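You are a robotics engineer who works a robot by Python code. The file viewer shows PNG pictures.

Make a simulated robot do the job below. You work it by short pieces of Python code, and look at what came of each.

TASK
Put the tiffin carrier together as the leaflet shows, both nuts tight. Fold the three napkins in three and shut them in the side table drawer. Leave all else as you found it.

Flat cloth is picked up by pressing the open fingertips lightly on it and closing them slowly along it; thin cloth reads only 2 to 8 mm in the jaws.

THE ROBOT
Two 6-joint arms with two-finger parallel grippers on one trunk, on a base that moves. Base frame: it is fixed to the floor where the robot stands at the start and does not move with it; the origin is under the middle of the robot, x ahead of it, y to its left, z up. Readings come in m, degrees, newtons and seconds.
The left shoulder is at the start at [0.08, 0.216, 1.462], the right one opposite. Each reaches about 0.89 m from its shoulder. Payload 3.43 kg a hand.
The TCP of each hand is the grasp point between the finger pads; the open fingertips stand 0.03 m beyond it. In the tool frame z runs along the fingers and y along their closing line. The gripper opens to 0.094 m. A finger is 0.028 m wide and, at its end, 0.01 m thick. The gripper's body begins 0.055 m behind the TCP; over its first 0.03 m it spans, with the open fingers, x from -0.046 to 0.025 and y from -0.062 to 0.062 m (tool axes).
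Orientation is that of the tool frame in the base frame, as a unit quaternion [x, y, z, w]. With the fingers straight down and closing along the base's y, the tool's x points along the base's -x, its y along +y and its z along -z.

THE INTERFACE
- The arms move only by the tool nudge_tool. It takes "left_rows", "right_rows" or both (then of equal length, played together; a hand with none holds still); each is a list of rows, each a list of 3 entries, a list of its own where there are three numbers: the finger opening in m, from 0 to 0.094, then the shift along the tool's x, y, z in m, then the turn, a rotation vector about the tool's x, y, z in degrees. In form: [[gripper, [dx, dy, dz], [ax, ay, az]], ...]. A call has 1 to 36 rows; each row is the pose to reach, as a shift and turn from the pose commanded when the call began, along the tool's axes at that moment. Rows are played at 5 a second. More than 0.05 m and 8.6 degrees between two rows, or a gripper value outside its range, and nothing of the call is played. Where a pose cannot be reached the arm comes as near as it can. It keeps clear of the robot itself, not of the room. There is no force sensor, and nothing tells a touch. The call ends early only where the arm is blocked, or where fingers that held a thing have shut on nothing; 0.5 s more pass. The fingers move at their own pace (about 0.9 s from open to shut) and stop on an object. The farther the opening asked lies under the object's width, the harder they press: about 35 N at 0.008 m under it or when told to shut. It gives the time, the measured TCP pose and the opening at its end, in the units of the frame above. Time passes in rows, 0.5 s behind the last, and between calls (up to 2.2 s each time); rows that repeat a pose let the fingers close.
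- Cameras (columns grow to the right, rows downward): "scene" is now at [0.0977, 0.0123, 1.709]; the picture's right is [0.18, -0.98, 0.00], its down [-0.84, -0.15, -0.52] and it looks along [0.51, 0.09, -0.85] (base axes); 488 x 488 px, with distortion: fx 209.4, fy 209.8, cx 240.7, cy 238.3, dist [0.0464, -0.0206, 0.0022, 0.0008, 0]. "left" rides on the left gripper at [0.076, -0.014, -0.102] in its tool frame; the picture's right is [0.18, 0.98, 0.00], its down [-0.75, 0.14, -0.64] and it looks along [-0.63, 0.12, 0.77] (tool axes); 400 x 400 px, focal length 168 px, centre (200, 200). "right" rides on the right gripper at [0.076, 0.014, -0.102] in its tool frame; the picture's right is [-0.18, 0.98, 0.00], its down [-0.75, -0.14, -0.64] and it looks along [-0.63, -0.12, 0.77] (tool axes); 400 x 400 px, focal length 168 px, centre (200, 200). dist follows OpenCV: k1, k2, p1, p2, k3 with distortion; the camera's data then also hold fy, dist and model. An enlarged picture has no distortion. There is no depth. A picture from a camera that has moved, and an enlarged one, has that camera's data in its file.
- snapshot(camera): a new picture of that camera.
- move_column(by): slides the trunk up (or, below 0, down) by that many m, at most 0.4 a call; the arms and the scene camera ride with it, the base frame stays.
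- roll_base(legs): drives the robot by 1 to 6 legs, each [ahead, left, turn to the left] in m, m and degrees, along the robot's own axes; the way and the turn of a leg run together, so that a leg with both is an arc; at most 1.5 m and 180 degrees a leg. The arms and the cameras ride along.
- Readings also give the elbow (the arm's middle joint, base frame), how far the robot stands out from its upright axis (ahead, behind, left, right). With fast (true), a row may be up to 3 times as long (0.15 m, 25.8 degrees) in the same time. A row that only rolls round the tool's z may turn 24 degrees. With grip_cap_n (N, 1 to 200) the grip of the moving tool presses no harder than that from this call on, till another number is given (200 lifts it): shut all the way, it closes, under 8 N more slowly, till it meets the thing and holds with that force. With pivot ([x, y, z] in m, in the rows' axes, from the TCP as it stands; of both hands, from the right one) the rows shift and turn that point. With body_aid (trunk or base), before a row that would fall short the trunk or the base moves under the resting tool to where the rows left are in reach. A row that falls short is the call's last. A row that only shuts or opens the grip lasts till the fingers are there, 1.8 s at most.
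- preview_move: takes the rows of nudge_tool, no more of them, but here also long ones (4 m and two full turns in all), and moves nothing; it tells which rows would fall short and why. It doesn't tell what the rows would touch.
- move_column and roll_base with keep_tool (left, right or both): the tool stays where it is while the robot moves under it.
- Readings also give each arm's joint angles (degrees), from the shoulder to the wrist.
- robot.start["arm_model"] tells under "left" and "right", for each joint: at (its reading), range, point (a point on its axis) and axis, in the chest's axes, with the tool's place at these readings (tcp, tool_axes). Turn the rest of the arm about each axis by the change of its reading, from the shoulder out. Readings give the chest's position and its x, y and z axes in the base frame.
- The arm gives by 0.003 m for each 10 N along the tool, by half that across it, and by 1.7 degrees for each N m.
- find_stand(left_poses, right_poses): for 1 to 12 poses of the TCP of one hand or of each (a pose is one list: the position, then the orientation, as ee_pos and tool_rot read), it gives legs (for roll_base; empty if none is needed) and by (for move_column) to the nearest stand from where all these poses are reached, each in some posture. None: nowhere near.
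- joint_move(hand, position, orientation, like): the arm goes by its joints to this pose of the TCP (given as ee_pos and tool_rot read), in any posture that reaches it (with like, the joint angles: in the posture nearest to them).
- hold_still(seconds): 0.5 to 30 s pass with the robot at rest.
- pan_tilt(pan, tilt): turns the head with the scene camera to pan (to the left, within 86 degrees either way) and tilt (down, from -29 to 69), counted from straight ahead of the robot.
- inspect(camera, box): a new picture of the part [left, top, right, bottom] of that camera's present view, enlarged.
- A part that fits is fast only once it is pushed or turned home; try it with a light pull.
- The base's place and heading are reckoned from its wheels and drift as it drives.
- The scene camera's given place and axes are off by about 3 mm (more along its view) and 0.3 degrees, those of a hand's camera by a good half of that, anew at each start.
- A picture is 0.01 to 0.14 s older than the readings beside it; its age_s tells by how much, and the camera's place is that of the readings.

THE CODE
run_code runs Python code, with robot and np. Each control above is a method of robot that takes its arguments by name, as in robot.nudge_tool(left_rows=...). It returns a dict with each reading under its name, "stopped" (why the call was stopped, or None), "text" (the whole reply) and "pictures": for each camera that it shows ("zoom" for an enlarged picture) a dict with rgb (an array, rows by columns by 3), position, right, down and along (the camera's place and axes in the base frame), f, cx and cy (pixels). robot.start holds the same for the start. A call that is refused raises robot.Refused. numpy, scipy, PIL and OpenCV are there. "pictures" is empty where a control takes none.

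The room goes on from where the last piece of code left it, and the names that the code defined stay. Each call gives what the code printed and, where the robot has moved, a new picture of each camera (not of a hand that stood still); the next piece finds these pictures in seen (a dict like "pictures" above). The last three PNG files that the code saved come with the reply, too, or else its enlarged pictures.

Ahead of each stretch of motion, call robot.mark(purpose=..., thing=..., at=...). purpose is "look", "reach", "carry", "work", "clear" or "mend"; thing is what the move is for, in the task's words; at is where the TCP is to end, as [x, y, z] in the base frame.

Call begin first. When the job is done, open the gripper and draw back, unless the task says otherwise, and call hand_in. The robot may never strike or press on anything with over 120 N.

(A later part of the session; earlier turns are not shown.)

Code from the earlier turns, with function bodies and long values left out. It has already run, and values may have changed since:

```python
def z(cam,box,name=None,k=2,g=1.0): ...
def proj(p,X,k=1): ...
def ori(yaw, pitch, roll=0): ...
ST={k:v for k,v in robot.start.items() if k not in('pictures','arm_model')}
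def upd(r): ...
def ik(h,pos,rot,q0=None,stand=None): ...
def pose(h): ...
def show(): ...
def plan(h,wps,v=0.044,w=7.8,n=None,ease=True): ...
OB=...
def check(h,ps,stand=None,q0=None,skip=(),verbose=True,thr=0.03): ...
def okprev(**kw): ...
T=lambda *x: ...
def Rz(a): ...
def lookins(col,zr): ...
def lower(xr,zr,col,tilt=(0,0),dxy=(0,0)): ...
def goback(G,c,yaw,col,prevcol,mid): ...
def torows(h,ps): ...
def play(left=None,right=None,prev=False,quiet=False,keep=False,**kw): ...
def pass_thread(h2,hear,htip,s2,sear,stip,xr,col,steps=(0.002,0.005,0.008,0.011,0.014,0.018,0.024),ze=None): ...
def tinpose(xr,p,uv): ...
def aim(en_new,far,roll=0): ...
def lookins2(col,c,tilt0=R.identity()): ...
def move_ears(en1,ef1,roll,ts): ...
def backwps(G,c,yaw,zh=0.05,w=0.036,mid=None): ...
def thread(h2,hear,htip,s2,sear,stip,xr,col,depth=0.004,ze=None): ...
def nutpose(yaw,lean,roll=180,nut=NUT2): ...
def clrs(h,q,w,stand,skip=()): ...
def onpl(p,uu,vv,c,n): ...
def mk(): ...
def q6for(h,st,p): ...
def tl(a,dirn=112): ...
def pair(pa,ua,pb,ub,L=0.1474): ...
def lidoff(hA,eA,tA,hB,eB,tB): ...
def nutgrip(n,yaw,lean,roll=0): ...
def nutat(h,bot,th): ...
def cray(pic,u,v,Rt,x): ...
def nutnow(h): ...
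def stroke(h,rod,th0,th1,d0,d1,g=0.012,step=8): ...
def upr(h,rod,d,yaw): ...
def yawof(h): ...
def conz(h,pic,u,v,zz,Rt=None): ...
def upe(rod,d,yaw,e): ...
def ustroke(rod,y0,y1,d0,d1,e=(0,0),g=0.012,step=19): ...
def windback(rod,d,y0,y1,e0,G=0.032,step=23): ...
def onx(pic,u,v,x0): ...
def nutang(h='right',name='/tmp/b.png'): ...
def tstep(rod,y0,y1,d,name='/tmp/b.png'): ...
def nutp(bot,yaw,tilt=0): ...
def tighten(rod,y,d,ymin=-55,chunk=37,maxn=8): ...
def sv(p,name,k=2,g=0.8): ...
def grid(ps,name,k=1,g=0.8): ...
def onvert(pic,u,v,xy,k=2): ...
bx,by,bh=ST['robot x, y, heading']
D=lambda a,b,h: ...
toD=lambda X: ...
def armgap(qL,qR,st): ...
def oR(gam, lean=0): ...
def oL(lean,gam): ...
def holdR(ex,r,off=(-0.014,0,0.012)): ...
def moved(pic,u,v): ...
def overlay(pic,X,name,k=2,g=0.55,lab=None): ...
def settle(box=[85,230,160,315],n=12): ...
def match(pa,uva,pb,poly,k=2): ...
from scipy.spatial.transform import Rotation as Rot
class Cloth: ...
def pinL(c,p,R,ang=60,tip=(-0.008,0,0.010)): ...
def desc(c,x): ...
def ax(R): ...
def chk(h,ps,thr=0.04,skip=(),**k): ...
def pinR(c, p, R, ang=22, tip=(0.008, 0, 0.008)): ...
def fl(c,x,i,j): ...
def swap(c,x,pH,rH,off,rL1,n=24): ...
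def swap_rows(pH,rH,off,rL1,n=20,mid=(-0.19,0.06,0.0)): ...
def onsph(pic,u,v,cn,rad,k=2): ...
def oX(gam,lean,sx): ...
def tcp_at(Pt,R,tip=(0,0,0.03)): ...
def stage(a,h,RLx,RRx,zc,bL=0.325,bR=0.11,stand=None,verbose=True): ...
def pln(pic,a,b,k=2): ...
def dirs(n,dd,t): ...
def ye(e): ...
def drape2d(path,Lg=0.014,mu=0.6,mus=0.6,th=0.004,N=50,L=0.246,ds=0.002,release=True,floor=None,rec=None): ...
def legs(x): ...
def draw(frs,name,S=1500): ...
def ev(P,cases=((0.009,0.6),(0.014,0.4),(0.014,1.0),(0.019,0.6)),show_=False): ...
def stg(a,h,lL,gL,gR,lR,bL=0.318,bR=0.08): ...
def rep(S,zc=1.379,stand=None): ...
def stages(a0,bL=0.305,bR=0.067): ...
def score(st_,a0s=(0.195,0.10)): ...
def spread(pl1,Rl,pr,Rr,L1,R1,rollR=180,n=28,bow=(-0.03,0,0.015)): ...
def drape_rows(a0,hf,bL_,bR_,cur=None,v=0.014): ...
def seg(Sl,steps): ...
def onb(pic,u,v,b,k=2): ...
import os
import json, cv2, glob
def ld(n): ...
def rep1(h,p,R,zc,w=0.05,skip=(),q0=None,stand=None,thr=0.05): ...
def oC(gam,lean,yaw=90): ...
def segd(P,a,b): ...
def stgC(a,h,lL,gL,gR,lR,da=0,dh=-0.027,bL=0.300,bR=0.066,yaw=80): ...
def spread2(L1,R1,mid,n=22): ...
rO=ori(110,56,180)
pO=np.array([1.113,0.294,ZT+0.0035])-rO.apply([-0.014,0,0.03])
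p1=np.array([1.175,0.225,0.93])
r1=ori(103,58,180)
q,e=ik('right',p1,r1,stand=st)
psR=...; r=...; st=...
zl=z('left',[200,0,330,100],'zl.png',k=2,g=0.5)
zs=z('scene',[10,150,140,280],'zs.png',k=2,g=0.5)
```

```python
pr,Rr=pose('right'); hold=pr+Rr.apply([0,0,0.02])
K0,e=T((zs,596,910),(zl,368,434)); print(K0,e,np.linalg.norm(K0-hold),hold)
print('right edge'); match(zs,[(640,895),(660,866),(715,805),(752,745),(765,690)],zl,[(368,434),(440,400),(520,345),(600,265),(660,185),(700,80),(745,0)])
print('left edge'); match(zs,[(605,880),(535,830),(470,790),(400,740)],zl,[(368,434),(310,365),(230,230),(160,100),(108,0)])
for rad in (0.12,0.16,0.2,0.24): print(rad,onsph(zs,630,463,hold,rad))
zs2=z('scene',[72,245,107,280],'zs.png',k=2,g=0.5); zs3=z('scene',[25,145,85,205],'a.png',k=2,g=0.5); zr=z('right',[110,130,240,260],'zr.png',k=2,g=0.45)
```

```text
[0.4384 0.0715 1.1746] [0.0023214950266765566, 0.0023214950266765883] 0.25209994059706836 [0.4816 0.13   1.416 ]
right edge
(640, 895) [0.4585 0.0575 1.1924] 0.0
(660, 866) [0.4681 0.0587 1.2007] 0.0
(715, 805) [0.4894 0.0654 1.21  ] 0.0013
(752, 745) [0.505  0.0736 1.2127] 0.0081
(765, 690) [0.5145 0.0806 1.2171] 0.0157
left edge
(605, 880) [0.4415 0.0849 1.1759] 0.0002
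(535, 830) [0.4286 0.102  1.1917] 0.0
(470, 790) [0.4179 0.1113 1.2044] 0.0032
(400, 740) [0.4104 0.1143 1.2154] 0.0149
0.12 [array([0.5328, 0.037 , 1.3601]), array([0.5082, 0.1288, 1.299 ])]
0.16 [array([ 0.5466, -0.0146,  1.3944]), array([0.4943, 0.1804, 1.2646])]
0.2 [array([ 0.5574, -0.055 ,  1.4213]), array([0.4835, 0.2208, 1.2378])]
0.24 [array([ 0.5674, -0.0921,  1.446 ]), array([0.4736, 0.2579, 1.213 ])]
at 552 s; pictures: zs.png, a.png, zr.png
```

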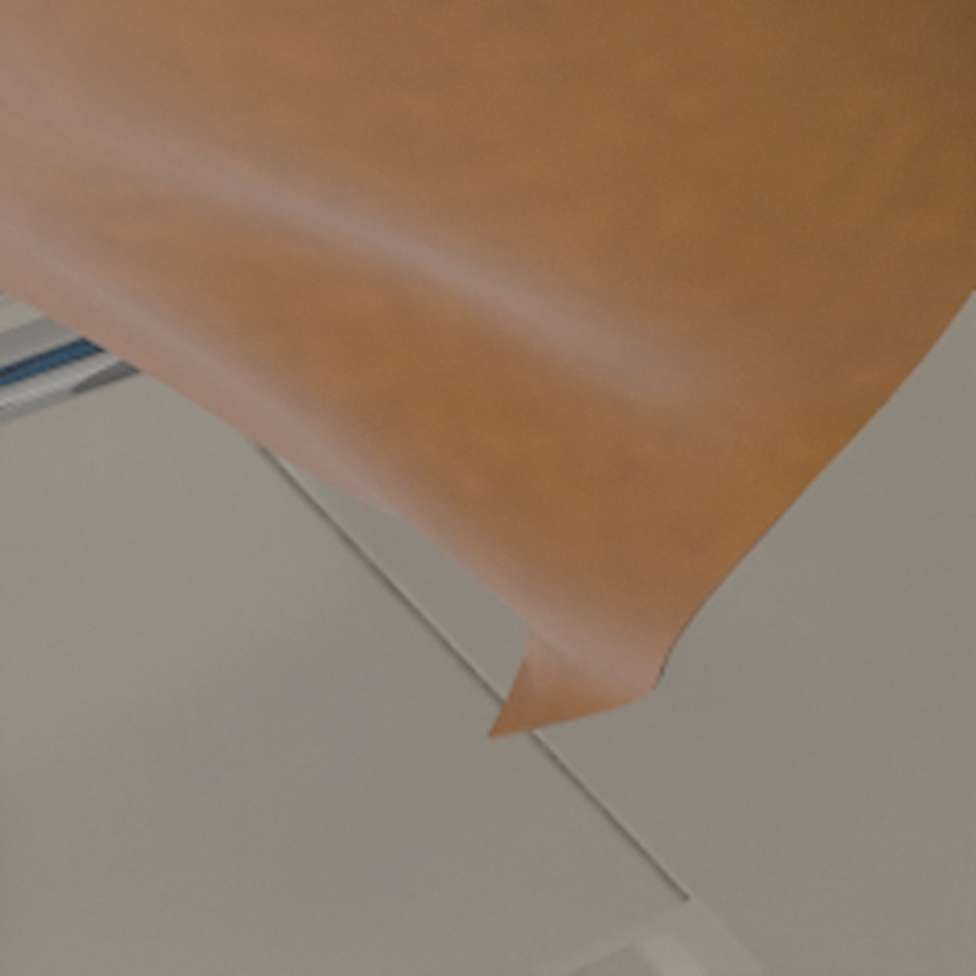

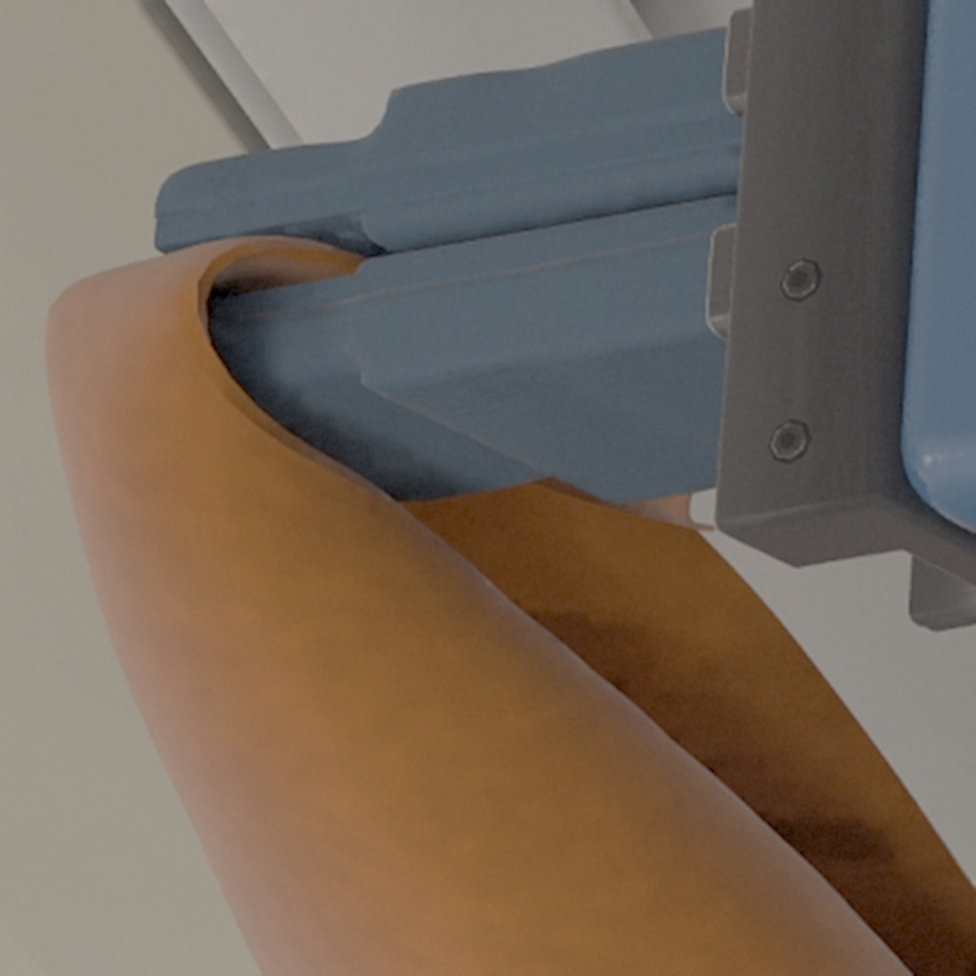

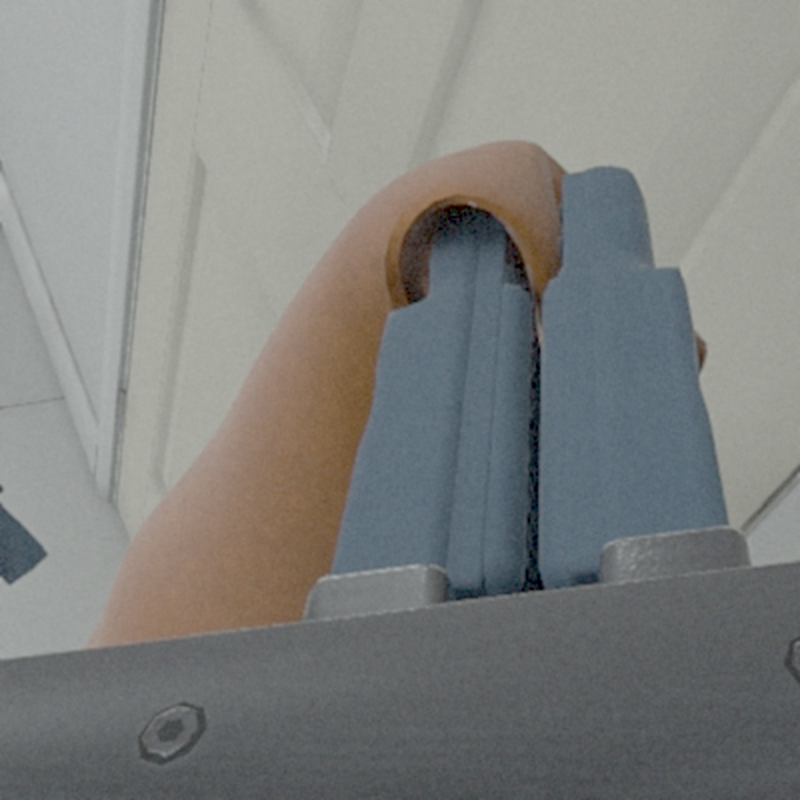

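```python
def frame(zv,yv):
    zv=np.array(zv,float); zv/=np.linalg.norm(zv); yv=np.array(yv,float); yv=yv-zv*(yv@zv); yv/=np.linalg.norm(yv)
    return Rot.from_matrix(np.c_[np.cross(yv,zv),yv,zv])
zv=np.array([np.cos(np.radians(30))*np.cos(np.radians(66)),np.cos(np.radians(30))*np.sin(np.radians(66)),np.sin(np.radians(30))])
rG=frame(zv,[0.62,0.5,-0.6]); print(np.round(rG.as_matrix().T,2))
pG=K0-rG.apply([0,0,0.016]); pPre=pG-rG.apply([0,0,0.06])
psL=plan('left',[(pPre,rG,0.045)]); o=check('left',psL,thr=0.06); print(np.round(o[0][::3]),ik('left',pG,rG,q0=o[0][-1],stand=st))
print([np.round(np.linalg.norm(p+R.apply([0,0,0.03])-K0),3) for p,R,g in psL])
if o[1]<1e-3 and okprev(left=psL):
    robot.mark(purpose='reach',thing='first corner of the orange napkin',at=[float(v) for v in pG])
    r=play(left=psL); show()
```

```text
[[ 0.77 -0.55  0.33]
 [ 0.54  0.27 -0.8 ]
 [ 0.35  0.79  0.5 ]]
left 13 rows, ik err 0.0 q end [  8. -18.   0. 120. 125. -37.   1.] min [   8.  -19.    0.  120.   66. -101.    1.] max [ 29.  12.   0. 133. 125. -36. 130.] step 19.0
   near: {}
[[  29.   12.    0.  123.   69. -101.  130.]
 [  26.   -1.    0.  131.   66.  -81.  111.]
 [  22.  -12.    0.  132.   72.  -58.   84.]
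 [  14.  -18.    0.  127.   95.  -39.   42.]
 [   8.  -18.    0.  120.  125.  -37.    1.]] (array([  1.8418, -10.2527,   0.    , 119.0306, 118.776 , -28.3575,   5.9082]), 6.287693385637753e-12)
[np.float64(0.093), np.float64(0.088), np.float64(0.083), np.float64(0.078), np.float64(0.073), np.float64(0.068), np.float64(0.063), np.float64(0.058), np.float64(0.054), np.float64(0.05), np.float64(0.048), np.float64(0.046), np.float64(0.046)]
13 rows: every row is in reach
left 13 rows; off mm [0.7 0.6 0.4] deg [-0.22 -0.1   0.22] w 0.0433
left [0.4123 0.012  1.137 ] z [0.348 0.794 0.498] y [ 0.539  0.265 -0.8  ] w 0.0433 q [7.6, -18.5, 0.0, 120.6, 124.5, -36.3, 1.0] elb [0.399, -0.464, 1.005]
right [0.4991 0.1211 1.4201] z [-0.87   0.462 -0.171] y [0.318 0.793 0.52 ] w 0.0059 q [-16.6, 50.2, 0.0, 116.0, 41.9, -89.7, 138.8] elb [0.715, -0.08, 1.156]
base [0.6034, -0.4555, 92.9] chest [0.6034, -0.4546, 1.3598] out [0.61, 0.36, 0.37, 0.33] t 554.9
at 555 s; pictures: scene, left
```

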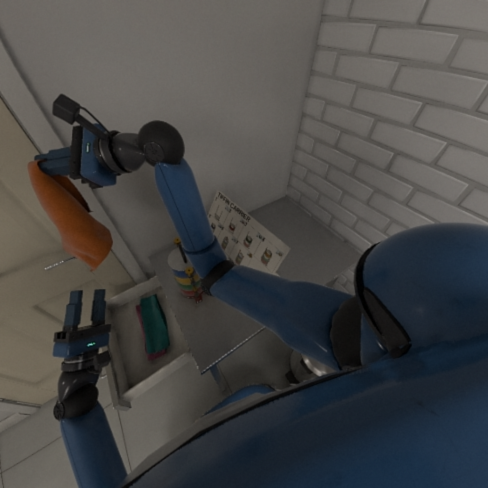

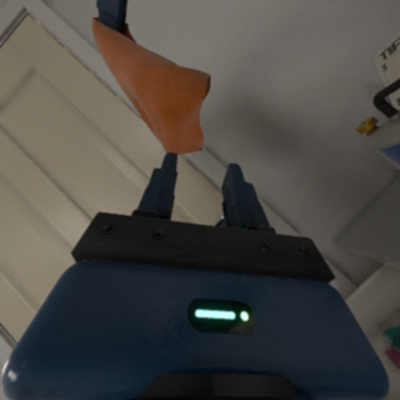

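```python
zl=z('left',[130,55,250,175],'zl.png',k=2,g=0.5)
zs=z('scene',[55,240,130,315],'zs.png',k=2,g=0.5)
print(proj(zl,K0,2),proj(zs,K0,2))
```

```text
[[464.8229 633.8461]] [[450.4352 422.5234]]
at 555 s; pictures: zl.png, zs.png
```

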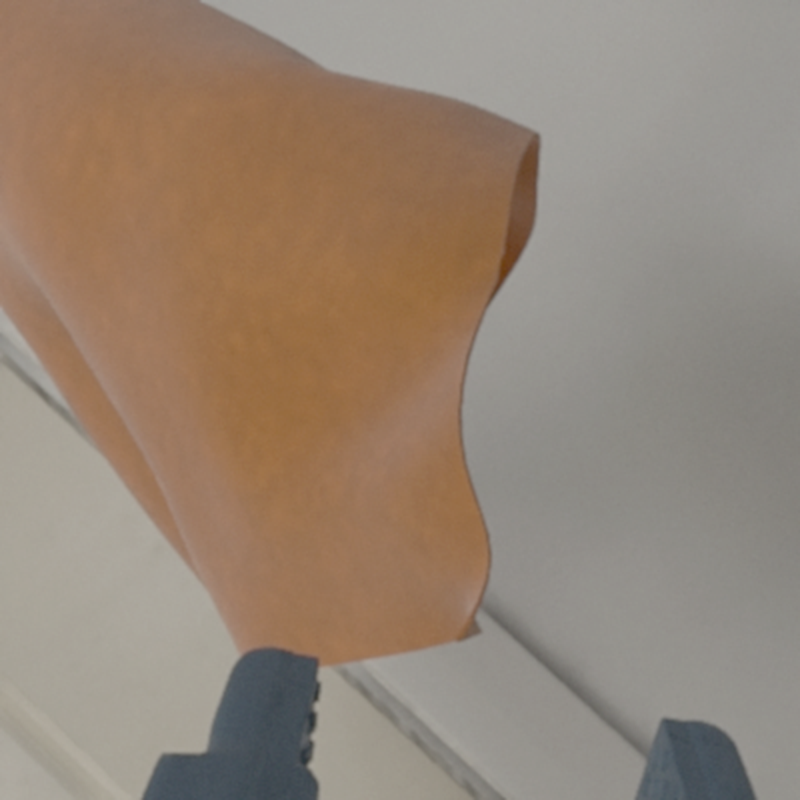

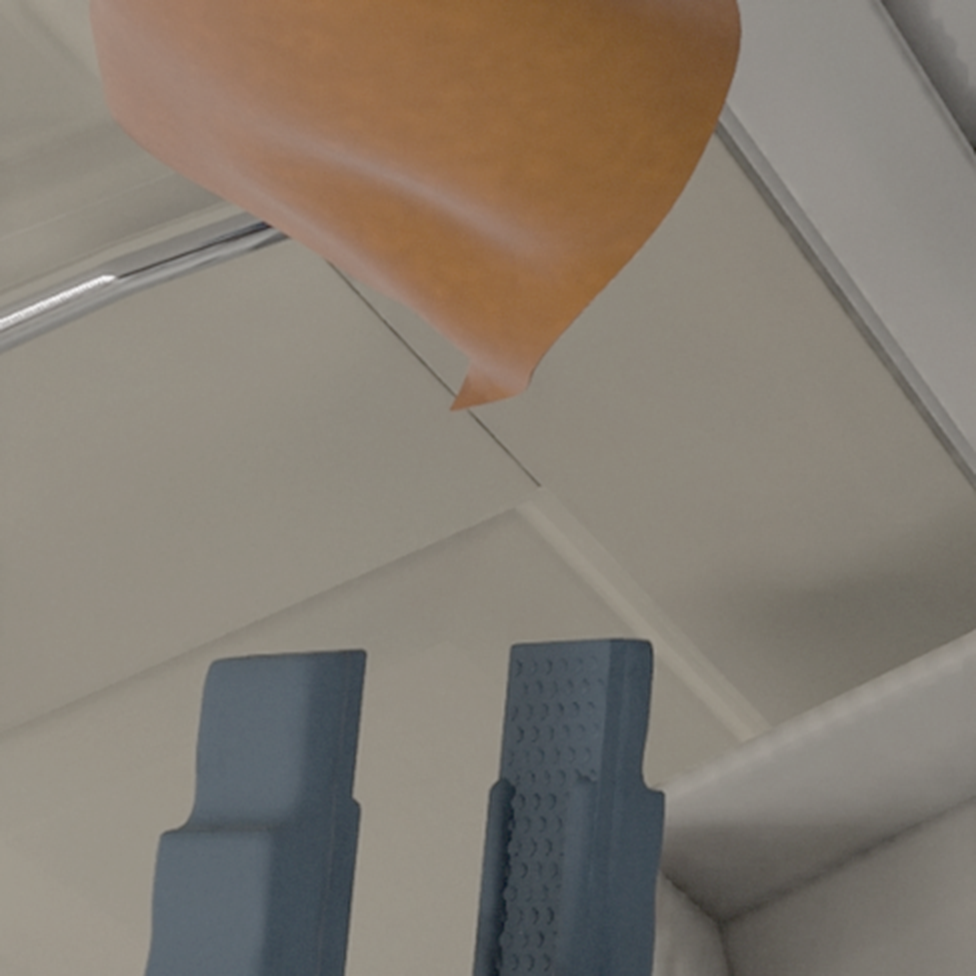

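```python
pl,Rl=pose('left'); tl=lambda X: np.round(Rl.inv().apply(X-pl),4)
K0,e=T((zs,449,410),(zl,481,631)); print(K0,tl(K0),e)
E1=match(zs,[(490,402),(525,390),(535,368),(570,325),(640,248),(700,155)],zl,[(481,631),(476,618),(487,585),(491,545),(475,490),(461,420),(468,360),(490,300),(505,250),(518,170),(539,133)])
print(tl(E1))
E2=match(zs,[(462,385),(470,360),(410,305),(330,262),(230,200),(115,120)],zl,[(481,631),(460,640),(400,652),(320,665),(245,652),(205,590),(150,470)])
print(tl(E2))
zl2=z('left',[165,125,225,185],'zl.png',k=2,g=0.5)
```

```text
[0.4395 0.0746 1.1742] [-0.0009  0.0015  0.0778] [0.0012998553505989042, 0.001299855350598808]
(490, 402) [0.4463 0.0709 1.1769] 0.0
(525, 390) [0.4572 0.0597 1.1886] 0.0
(535, 368) [0.4613 0.0591 1.1938] 0.0
(570, 325) [0.4701 0.0605 1.2   ] 0.0
(640, 248) [0.486  0.0651 1.2085] 0.0
(700, 155) [0.5013 0.0725 1.2189] 0.0
[[ 0.0073  0.002   0.0785]
 [ 0.0257 -0.0044  0.0792]
 [ 0.0309 -0.0066  0.0828]
 [ 0.039  -0.0064  0.09  ]
 [ 0.0515 -0.0034  0.1034]
 [ 0.0627 -0.0016  0.1198]]
(462, 385) [0.4409 0.0794 1.1751] 0.0
(470, 360) [0.4421 0.0843 1.176 ] 0.0007
(410, 305) [0.4363 0.0962 1.1832] 0.0
(330, 262) [0.4273 0.1042 1.1929] 0.0001
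(230, 200) [0.4168 0.1155 1.2054] 0.0
(115, 120) [0.421  0.0972 1.2471] 0.0
[[-0.0021  0.0028  0.0824]
 [-0.0036  0.004   0.0872]
 [-0.0122 -0.0017  0.0982]
 [-0.0201 -0.0122  0.1063]
 [-0.0302 -0.0248  0.1179]
 [-0.0029 -0.0608  0.1255]]
at 555 s; pictures: zl.png
```

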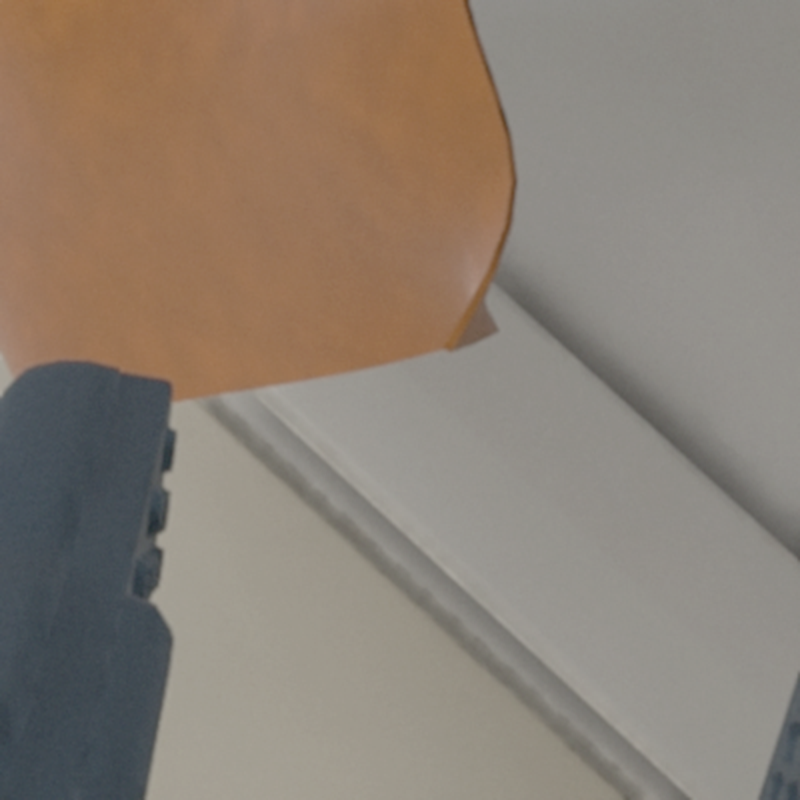

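```python
fs=sorted(glob.glob('pics/*_zoom.json'),key=lambda f:int(os.path.basename(f).split('_')[0]))[-10:]
for f in fs: d=json.load(open(f)); print(f,np.round(d['position'],3),round(d['f']))
old=[ld(os.path.basename(f)[:-5]) for f in fs if abs(json.load(open(f))['position'][0]-0.29)<0.03 and json.load(open(f))['position'][2]>1.2][-1]
for nm,b in (('front pt',(452,350)),('back pt',(497,330))):
    X,e=T((old,368,434),(zl2,*b)); print(nm,'old-left',tl(X),np.round(e,4))
    for a in ((449,410),(525,390)):
        X,e=T((zs,*a),(zl2,*b)); print('   scene',a,tl(X),np.round(e,4),'-> old px',np.round(proj(old,X,2)))
```

```text
pics/931_zoom.json [1.149 0.244 0.969] 421
pics/934_zoom.json [1.149 0.244 0.969] 421
pics/941_zoom.json [0.279 0.017 1.241] 518
pics/942_zoom.json [ 0.638 -0.354  1.621] 796
pics/943_zoom.json [ 0.638 -0.354  1.621] 2964
pics/944_zoom.json [ 0.638 -0.354  1.621] 1739
pics/945_zoom.json [0.565 0.056 1.508] 518
pics/949_zoom.json [ 0.427 -0.115  1.123] 561
pics/950_zoom.json [ 0.638 -0.354  1.621] 1383
pics/951_zoom.json [ 0.427 -0.115  1.123] 1122
front pt old-left [-0.0003 -0.0011  0.0723] [0. 0.]
   scene (449, 410) [-0.002  -0.0001  0.0774] [0.0007 0.0007] -> old px [[344. 401.]]
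   scene (525, 390) [0.0009 0.0048 0.08  ] [0.0068 0.0068] -> old px [[348. 396.]]
back pt old-left [0.0014 0.0024 0.0738] [0.0001 0.0001]
   scene (449, 410) [-0.001   0.0017  0.0778] [0.0014 0.0014] -> old px [[346. 404.]]
   scene (525, 390) [0.0018 0.0067 0.0805] [0.0047 0.0047] -> old px [[349. 398.]]
at 555 s; pictures: none, as the robot has not moved
```

```python
p1=robot.snapshot(camera='left'); p2=robot.snapshot(camera='scene'); p3=robot.snapshot(camera='right')
from PIL import Image
for n,p,c in [('a',p1,'left'),('b',p2,'scene'),('c',p3,'right')]:
    Image.fromarray(p['pictures'][c]['rgb']).resize((800,800),Image.LANCZOS).save(f'/tmp/r_{n}.png')
print(pose('left'),pose('right'))
```

```text
(array([0.4123, 0.012 , 1.137 ]), Rotation.from_matrix(array([[ 0.7672,  0.5385,  0.3483],
                            [-0.5466,  0.2649,  0.7944],
                            [ 0.3355, -0.7999,  0.4976]]))) (array([0.4991, 0.1211, 1.4201]), Rotation.from_matrix(array([[-0.3761,  0.3184, -0.8702],
                            [-0.3979,  0.7926,  0.462 ],
                            [ 0.8368,  0.52  , -0.1714]])))
at 555 s; pictures: r_a.png, r_b.png, r_c.png
```

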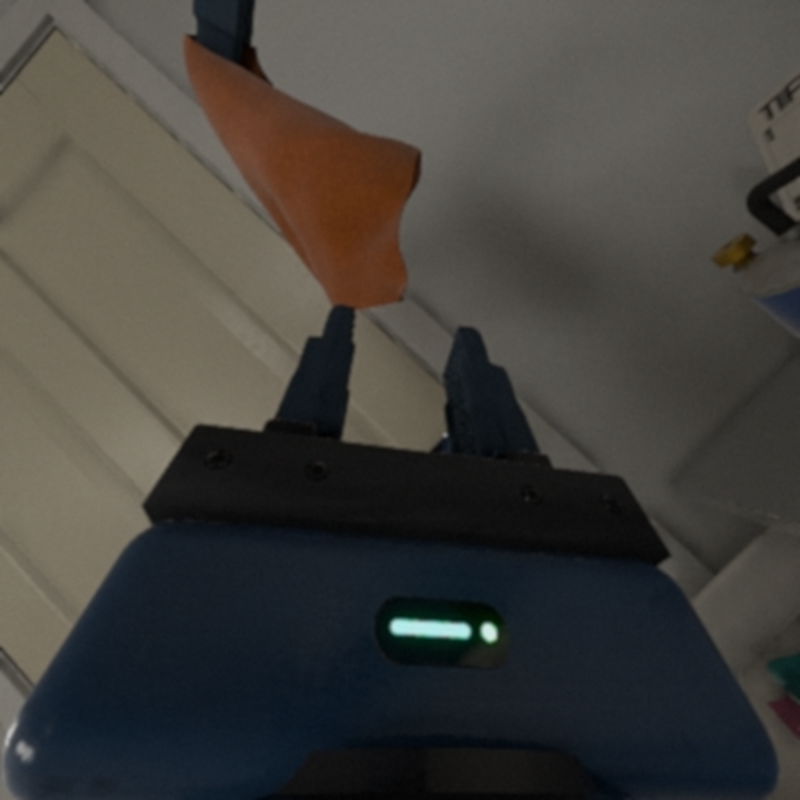

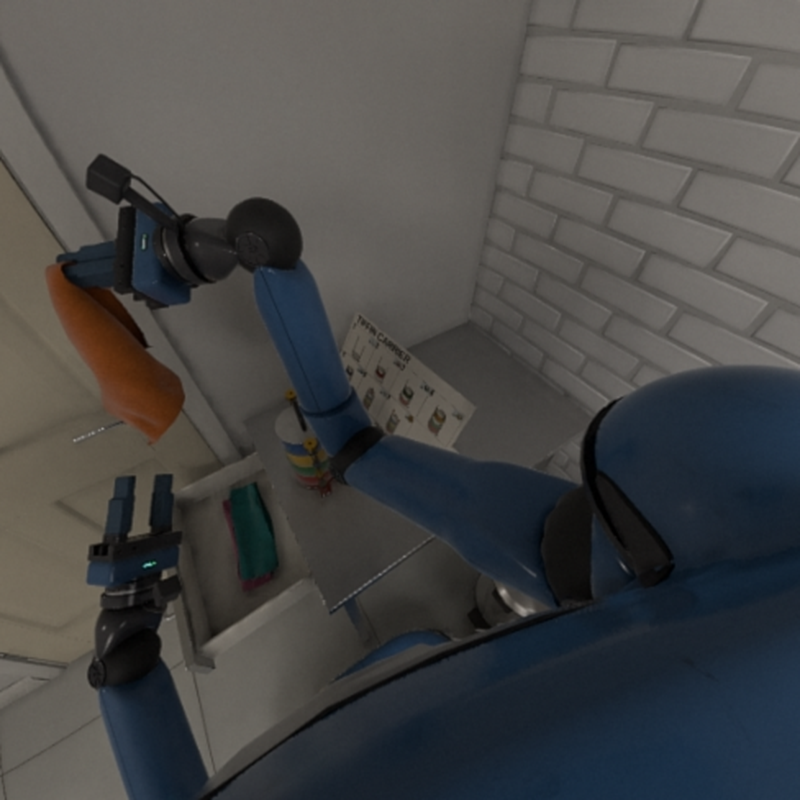

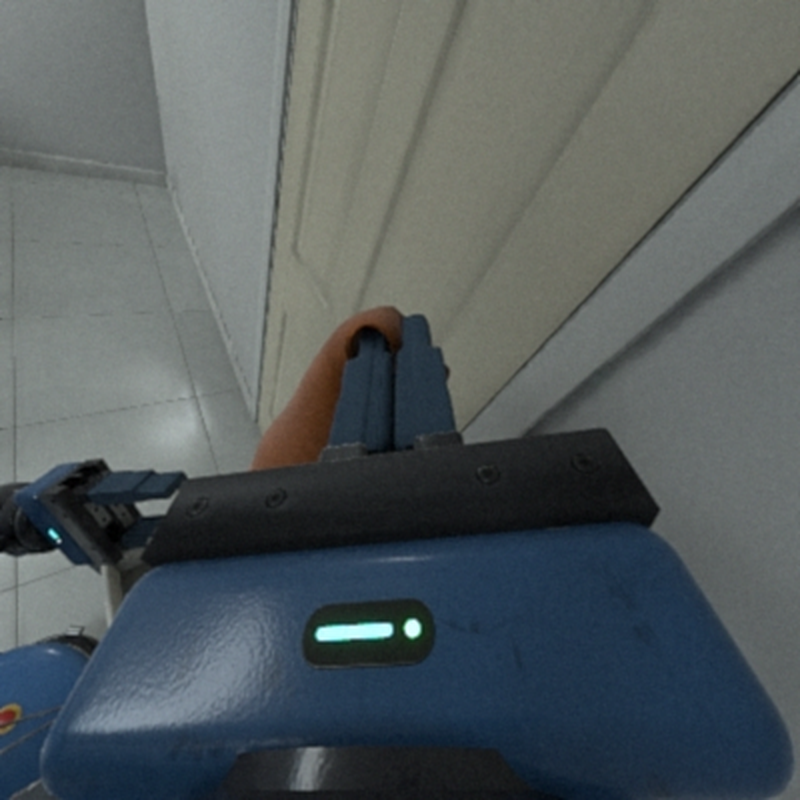

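```python
pl,Rl=pose('left')
pg=pl+Rl.apply([0.0,0.0,0.062])
ps=plan('left',[(pg,Rl,0.043)],v=0.022)
robot.mark(purpose='reach',thing='corner of the orange napkin',at=pg.tolist())
play(left=ps)
a=z('left',[130,70,270,210],'/tmp/a.png',g=0.7); b=z('scene',[30,200,150,320],'/tmp/b.png',g=0.7)
```

```text
left 5 rows; off mm [ 0.2 -0.6  0.3] deg [ 0.04  0.03 -0.15] w 0.0433
at 556 s; pictures: scene, left, a.png, b.png
```

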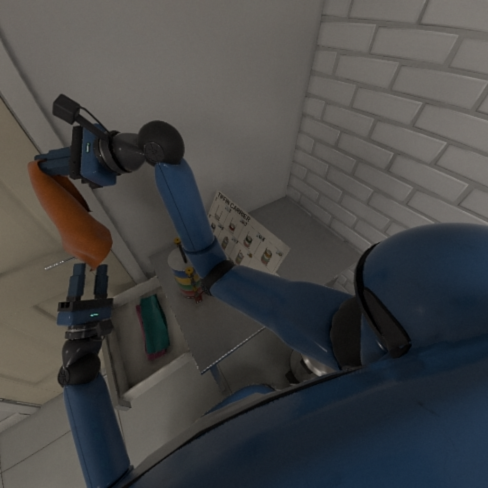

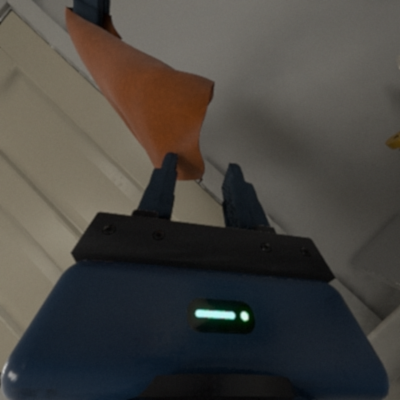

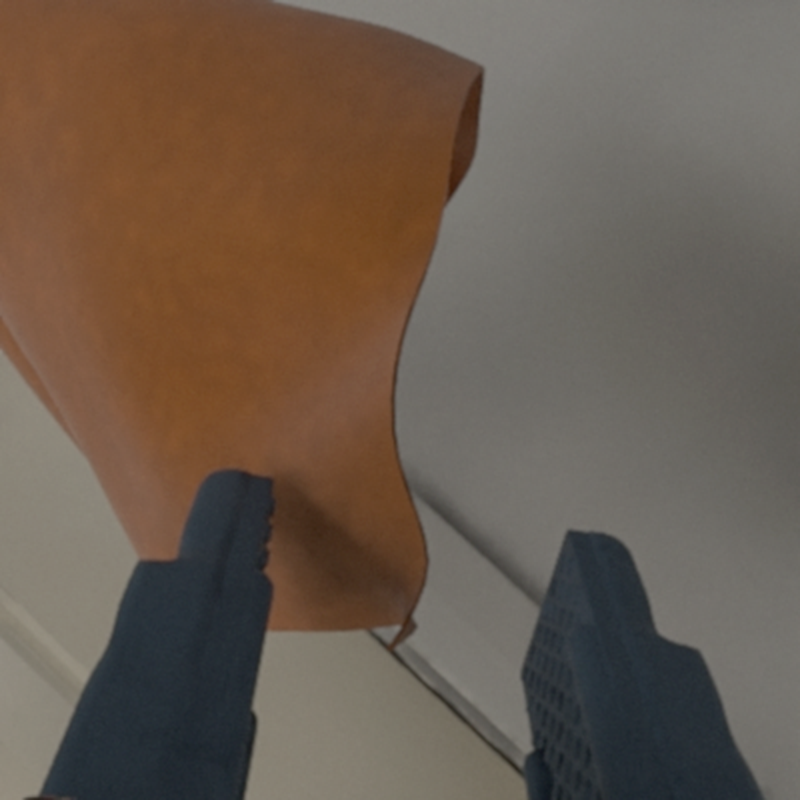

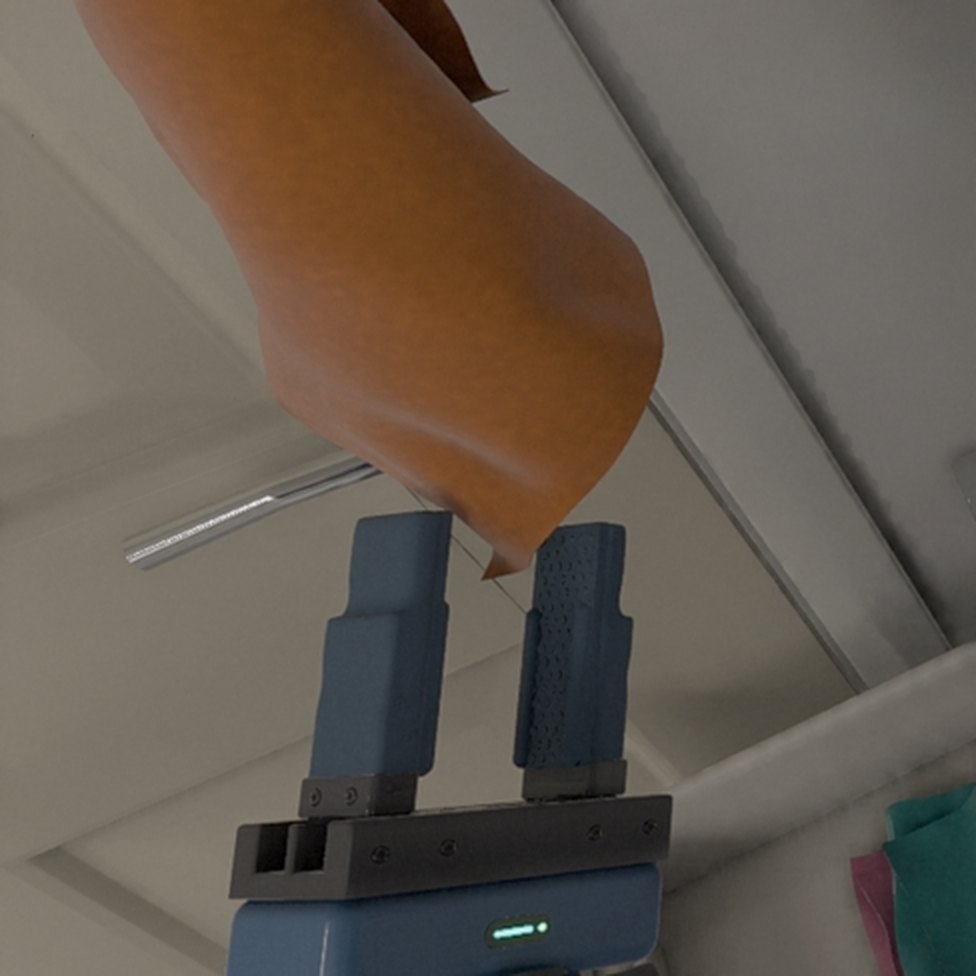

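```python
X,res=T((a,392,648),(b,483,578)); pl,Rl=pose('left'); print(X,res,Rl.inv().apply(X-pl))
X2,res=T((a,416,622),(b,530,566)); print(X2,res,Rl.inv().apply(X2-pl))
# fingertip check
for nm,pt in [('-y tip',[0,-0.0216,0.03]),('+y tip',[0,0.0216,0.03])]:
    for dx in(-0.01,0.01):
        P=pl+Rl.apply(np.array(pt)+[dx,0,0]); print(nm,dx,np.round(proj(a,P,2)),np.round(proj(b,P,2)))
```

```text
[0.4372 0.0757 1.1747] [0.0010581431810807855, 0.0010581431810807206] [-0.0037  0.0004  0.0163]
[0.4459 0.0759 1.1736] [0.0046372483716590205, 0.004637248371659059] [0.0025 0.0061 0.0189]
-y tip -0.01 [[257. 607.]] [[394. 531.]]
-y tip 0.01 [[269. 494.]] [[440. 526.]]
+y tip -0.01 [[516. 649.]] [[537. 539.]]
+y tip 0.01 [[550. 543.]] [[581. 535.]]
at 556 s; pictures: none, as the robot has not moved
```

```python
pl,Rl=pose('left'); pg=pl+Rl.apply([-0.001,0,0.003])
robot.mark(purpose='reach',thing='corner of the orange napkin',at=pg.tolist())
play(left=[(pg,Rl,0.03),(pg,Rl,0.0),(pg,Rl,0.0)])
a=z('left',[130,70,270,210],'/tmp/a.png',g=0.7); b=z('scene',[30,200,150,320],'/tmp/b.png',g=0.7); show()
```

```text
left 3 rows; off mm [-0.3  0.4 -0.2] deg [-0.19 -0.05  0.02] w 0.0016
left [0.4341 0.064  1.1692] z [0.35  0.795 0.496] y [ 0.539  0.262 -0.8  ] w 0.0016 q [1.5, -9.6, 0.0, 119.2, 117.4, -27.5, 7.4] elb [0.386, -0.41, 0.997]
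right [0.4991 0.1211 1.4201] z [-0.87   0.462 -0.171] y [0.318 0.793 0.52 ] w 0.0059 q [-16.5, 50.2, 0.0, 116.0, 41.9, -89.6, 138.8] elb [0.715, -0.08, 1.156]
base [0.6034, -0.4555, 92.9] chest [0.6034, -0.4546, 1.3598] out [0.61, 0.36, 0.37, 0.33] t 557.5
at 558 s; pictures: scene, left, a.png, b.png
```

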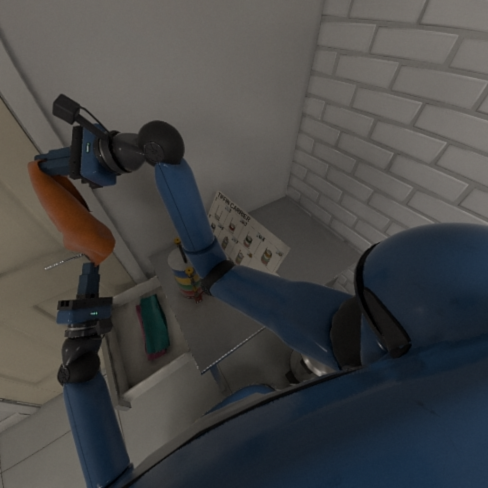

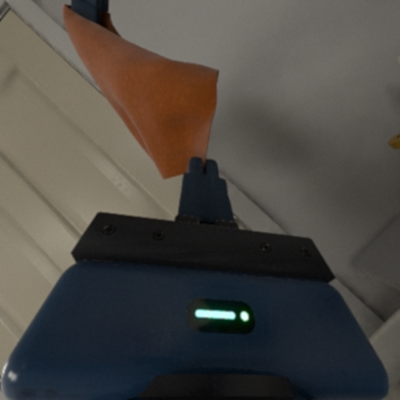

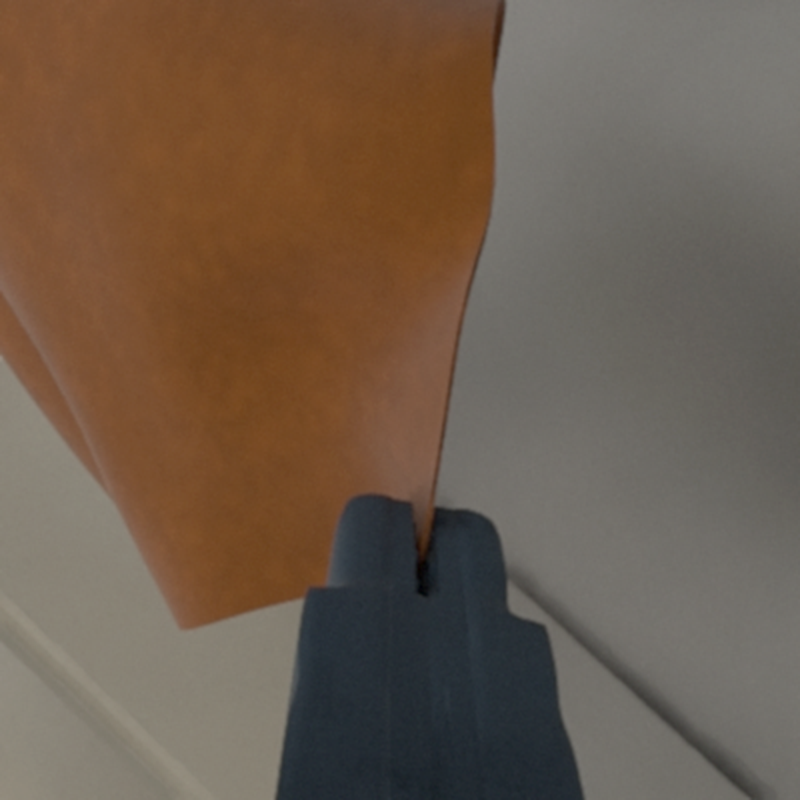

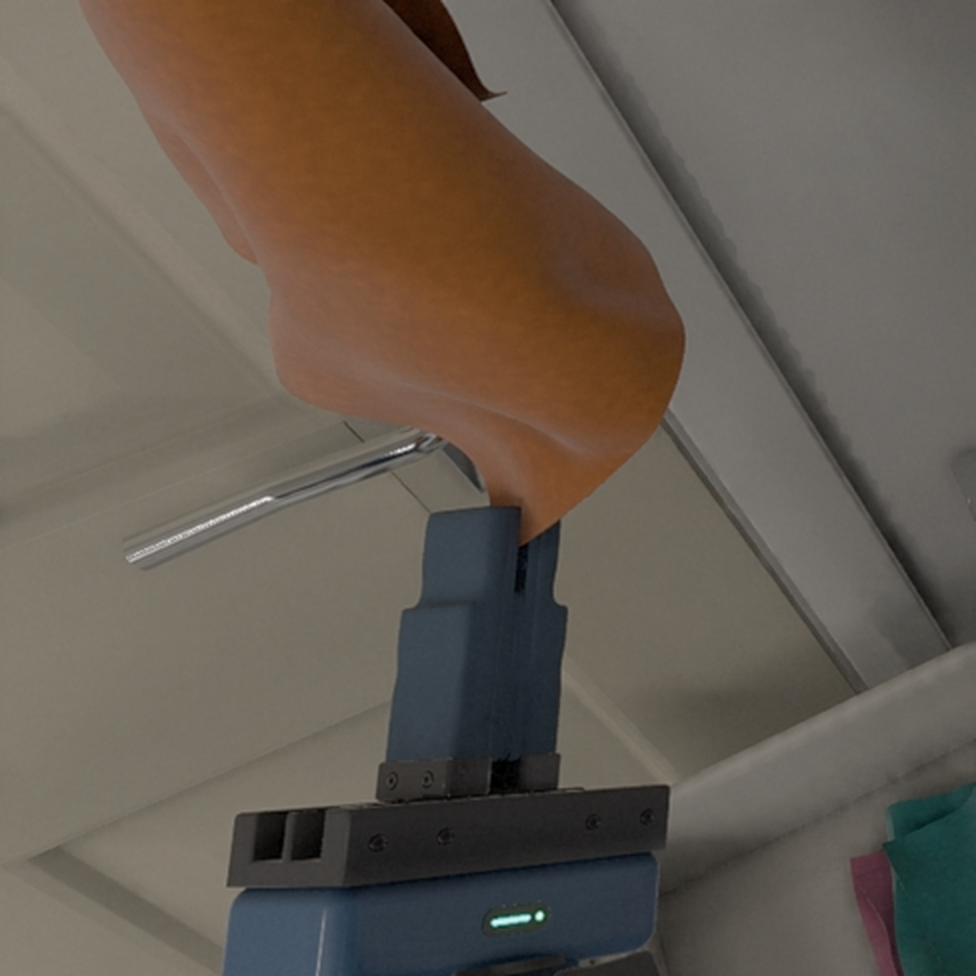

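```python
print(OB)
print(oL(62,15).as_matrix())
```

```text
{'table': (array([0.979, 0.149, 0.805]), array([[ 0.994 , -0.1097,  0.    ],
       [ 0.1097,  0.994 ,  0.    ],
       [ 0.    ,  0.    ,  1.    ]]), array([0.425, 0.277, 0.014])), 'leaf': (array([0.8678, 0.1546, 0.9535]), array([[ 0.8497, -0.1975,  0.4889],
       [ 0.1712,  0.9803,  0.0985],
       [-0.4987,  0.    ,  0.8668]]), array([0.003 , 0.2114, 0.1517])), 'counter': (array([ 1.252, -1.513,  0.45 ]), array([[ 0.9934, -0.1149,  0.    ],
       [ 0.1149,  0.9934,  0.    ],
       [ 0.    ,  0.    ,  1.    ]]), array([0.315, 1.   , 0.45 ])), 'wallB': (array([1.5, 0.2, 1.2]), array([[ 0.994 , -0.1097,  0.    ],
       [ 0.1097,  0.994 ,  0.    ],
       [ 0.    ,  0.    ,  1.    ]]), array([0.1, 3. , 1.2])), 'wallL': (array([0.9 , 0.53, 1.2 ]), array([[ 0.994 , -0.1097,  0.    ],
       [ 0.1097,  0.994 ,  0.    ],
       [ 0.    ,  0.    ,  1.    ]]), array([3. , 0.1, 1.2])), 'rodR': (array([0.658, 0.063, 0.926]), array([[1., 0., 0.],
       [0., 1., 0.],
       [0., 0., 1.]]), array([0.013, 0.013, 0.108])), 'rodL': (array([0.6594, 0.2115, 0.926 ]), array([[1., 0., 0.],
       [0., 1., 0.],
       [0., 0., 1.]]), array([0.013, 0.013, 0.108])), 'teal': (array([1.105, 0.175, 0.85 ]), array([[1., 0., 0.],
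       [0., 1., 0.],
       [0., 0., 1.]]), array([0.06 , 0.08 , 0.032])), 'orange': (array([1.08 , 0.345, 0.85 ]), array([[1., 0., 0.],
       [0., 1., 0.],
       [0., 0., 1.]]), array([0.06 , 0.085, 0.032])), 'stack': (array([0.6586, 0.136 , 0.915 ]), array([[1., 0., 0.],
       [0., 1., 0.],
       [0., 0., 1.]]), array([0.05 , 0.05 , 0.097])), 'strut': (array([0.93, 0.15, 0.9 ]), array([[ 0.9803, -0.1977,  0.    ],
       [ 0.1977,  0.9803,  0.    ],
       [ 0.    ,  0.    ,  1.    ]]), array([0.05, 0.14, 0.08])), 'handle': (array([0.6586, 0.136 , 1.04  ]), array([[ 0., -1.,  0.],
       [ 1.,  0.,  0.],
       [ 0.,  0.,  1.]]), array([0.034, 0.006, 0.026])), 'lever': (array([0.27 , 0.315, 1.03 ]), array([[ 0.9945, -0.1045,  0.    ],
       [ 0.1045,  0.9945,  0.    ],
       [ 0.    ,  0.    ,  1.    ]]), array([0.085, 0.04 , 0.02 ])), 'dfront': (array([0.3036, 0.0803, 0.74  ]), array([[ 0.9938, -0.1109,  0.    ],
       [ 0.1109,  0.9938,  0.    ],
       [ 0.    ,  0.    ,  1.    ]]), array([0.014, 0.205, 0.052])), 'dnear': (array([ 0.4576, -0.0916,  0.73  ]), array([[ 0.9938, -0.1109,  0.    ],
       [ 0.1109,  0.9938,  0.    ],
       [ 0.    ,  0.    ,  1.    ]]), array([0.12 , 0.006, 0.04 ])), 'dfar': (array([0.4159, 0.282 , 0.73  ]), array([[ 0.9938, -0.1109,  0.    ],
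       [ 0.1109,  0.9938,  0.    ],
       [ 0.    ,  0.    ,  1.    ]]), array([0.12 , 0.006, 0.04 ])), 'dbar': (array([0.2581, 0.0732, 0.731 ]), array([[ 0.9938, -0.1109,  0.    ],
       [ 0.1109,  0.9938,  0.    ],
       [ 0.    ,  0.    ,  1.    ]]), array([0.01 , 0.09 , 0.009]))}
[[ 0.3348 -0.4665  0.8187]
 [-0.9344 -0.0523  0.3523]
 [-0.1215 -0.8829 -0.4535]]
at 558 s; pictures: none, as the robot has not moved
```

```python
OB.pop('teal',None);OB.pop('orange',None)
tipL=np.array([-0.003,0,0.014])
pl,Rl=pose('left');pr,Rr=pose('right')
for pH,RH in [((0.44,0.09,1.19),oL(62,15)),((0.43,0.08,1.22),oL(62,15)),((0.43,0.08,1.22),oL(50,5))]:
    print('L',pH,rep1('left',pH,RH,1.3598,w=0))
for p,Rq in [((0.60,0.13,1.24),Rr),((0.60,0.10,1.24),ori(152,70,148)),((0.60,0.08,1.22),ori(140,70,148)),((0.60,0.05,1.22),ori(130,70,148)),((0.58,0.02,1.2),ori(120,70,148))]:
    q,e,c=rep1('right',p,Rq,1.3598); ql,_=ik('left',np.array((0.43,0.08,1.22)),oL(62,15),stand=st); print('R',p,q,e,c,armgap(ql,q,st))
```

```text
L (0.44, 0.09, 1.19) (array([  13.,   27.,    0.,  116.,   67., -107.,   43.]), 0.0, {})
L (0.43, 0.08, 1.22) (array([  14.,   30.,    0.,  118.,   70., -109.,   48.]), 0.0, {})
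L (0.43, 0.08, 1.22) (array([  12.,   33.,    0.,  114.,   68., -115.,   46.]), 0.032, {})
R (0.6, 0.13, 1.24) [ -2.  24.   0. 119.  57. -79. 117.] 0.0 {} 0.114
R (0.6, 0.1, 1.24) [ -4.  26.   0. 125.  51. -92. 125.] 0.0 {} 0.099
R (0.6, 0.08, 1.22) [ -9.  18.   0. 134.  36. -88. 131.] 0.0 {} 0.097
R (0.6, 0.05, 1.22) [-16.  13.   0. 143.  20. -87. 139.] 0.0 {} 0.101
R (0.58, 0.02, 1.2) [-30.   7.   0. 146.  -2. -83. 149.] 0.0 {} 0.093
at 558 s; pictures: none, as the robot has not moved
```

```python
pH=np.array((0.43,0.08,1.21)); RH=oL(62,15)
pR1=np.array((0.615,0.10,1.235)); RR1=ori(152,66,148)
a=plan('left',[(pH,RH,0.0)],n=13); b=plan('right',[((0.565,0.112,1.32),ori(152,74,148),0.0),(pR1,RR1,0.0)],n=13)
print([round(float(np.linalg.norm(x[0]+x[1].apply(tipL)-y[0]-y[1].apply([0,0,0.03]))),3) for x,y in zip(a,b)])
print(max(np.degrees((x[1].inv()*y[1]).magnitude()) for x,y in zip(a,a[1:])))
Qa,_,_=check('left',a);Qb,_,_=check('right',b); print(min(armgap(x,y,st) for x,y in zip(Qa,Qb)))
play(left=a,right=b,prev=True)
```

```text
[0.24, 0.224, 0.208, 0.194, 0.181, 0.169, 0.16, 0.153, 0.148, 0.146, 0.148, 0.151, 0.154]
6.402158846990114
left 13 rows, ik err 0.0 q end [  14.   28.    0.  118.   70. -109.   47.] min [   4.   -9.    0.  118.   70. -109.   15.] max [ 17.  28.   0. 124. 109. -31.  47.] step 11.0
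   near: {}
right 13 rows, ik err 0.0 q end [ -2.  27.   0. 125.  50. -97. 125.] min [-16.  27.   0. 117.  43. -97. 125.] max [ -2.  49.   0. 125.  50. -90. 138.] step 2.0
   near: {}
0.111
13 rows: every row is in reach
at 558 s; pictures: scene
```

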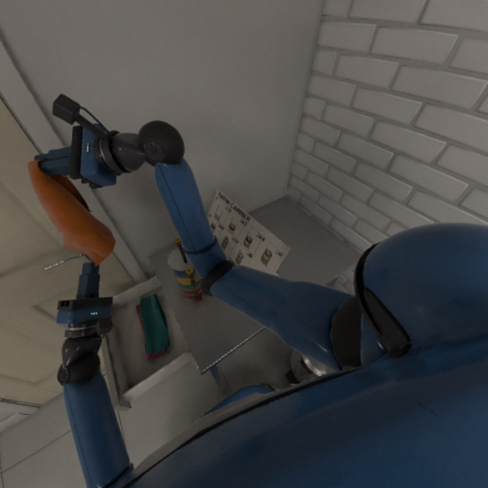

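```python
robot.mark(purpose='carry',thing='orange napkin',at=pH.tolist())
play(left=a,right=b); show()
a_=z('left',[110,70,290,250],'/tmp/a.png',g=0.7); b_=z('scene',[20,130,200,310],'/tmp/b.png',g=0.7)
```

```text
left 13 rows; off mm [ 0.3 -0.7 -0.5] deg [-0.01  0.01  0.27] w 0.0016
right 13 rows; off mm [ 1.5 -0.4  0.3] deg [ 0.2  -0.39  0.14] w 0.0059
left [0.4303 0.0793 1.2095] z [ 0.817  0.356 -0.454] y [-0.466 -0.055 -0.883] w 0.0016 q [14.4, 28.2, 0.0, 118.3, 69.4, -108.9, 46.8] elb [0.324, -0.191, 1.058]
right [0.6165 0.0996 1.2353] z [-0.805  0.428 -0.411] y [0.202 0.849 0.488] w 0.0059 q [-2.3, 27.2, 0.0, 125.5, 50.3, -97.8, 124.8] elb [0.797, -0.167, 1.055]
base [0.6034, -0.4555, 92.9] chest [0.6034, -0.4546, 1.3598] out [0.58, 0.36, 0.38, 0.33] t 561.6
at 562 s; pictures: scene, right, left, a.png, b.png
```

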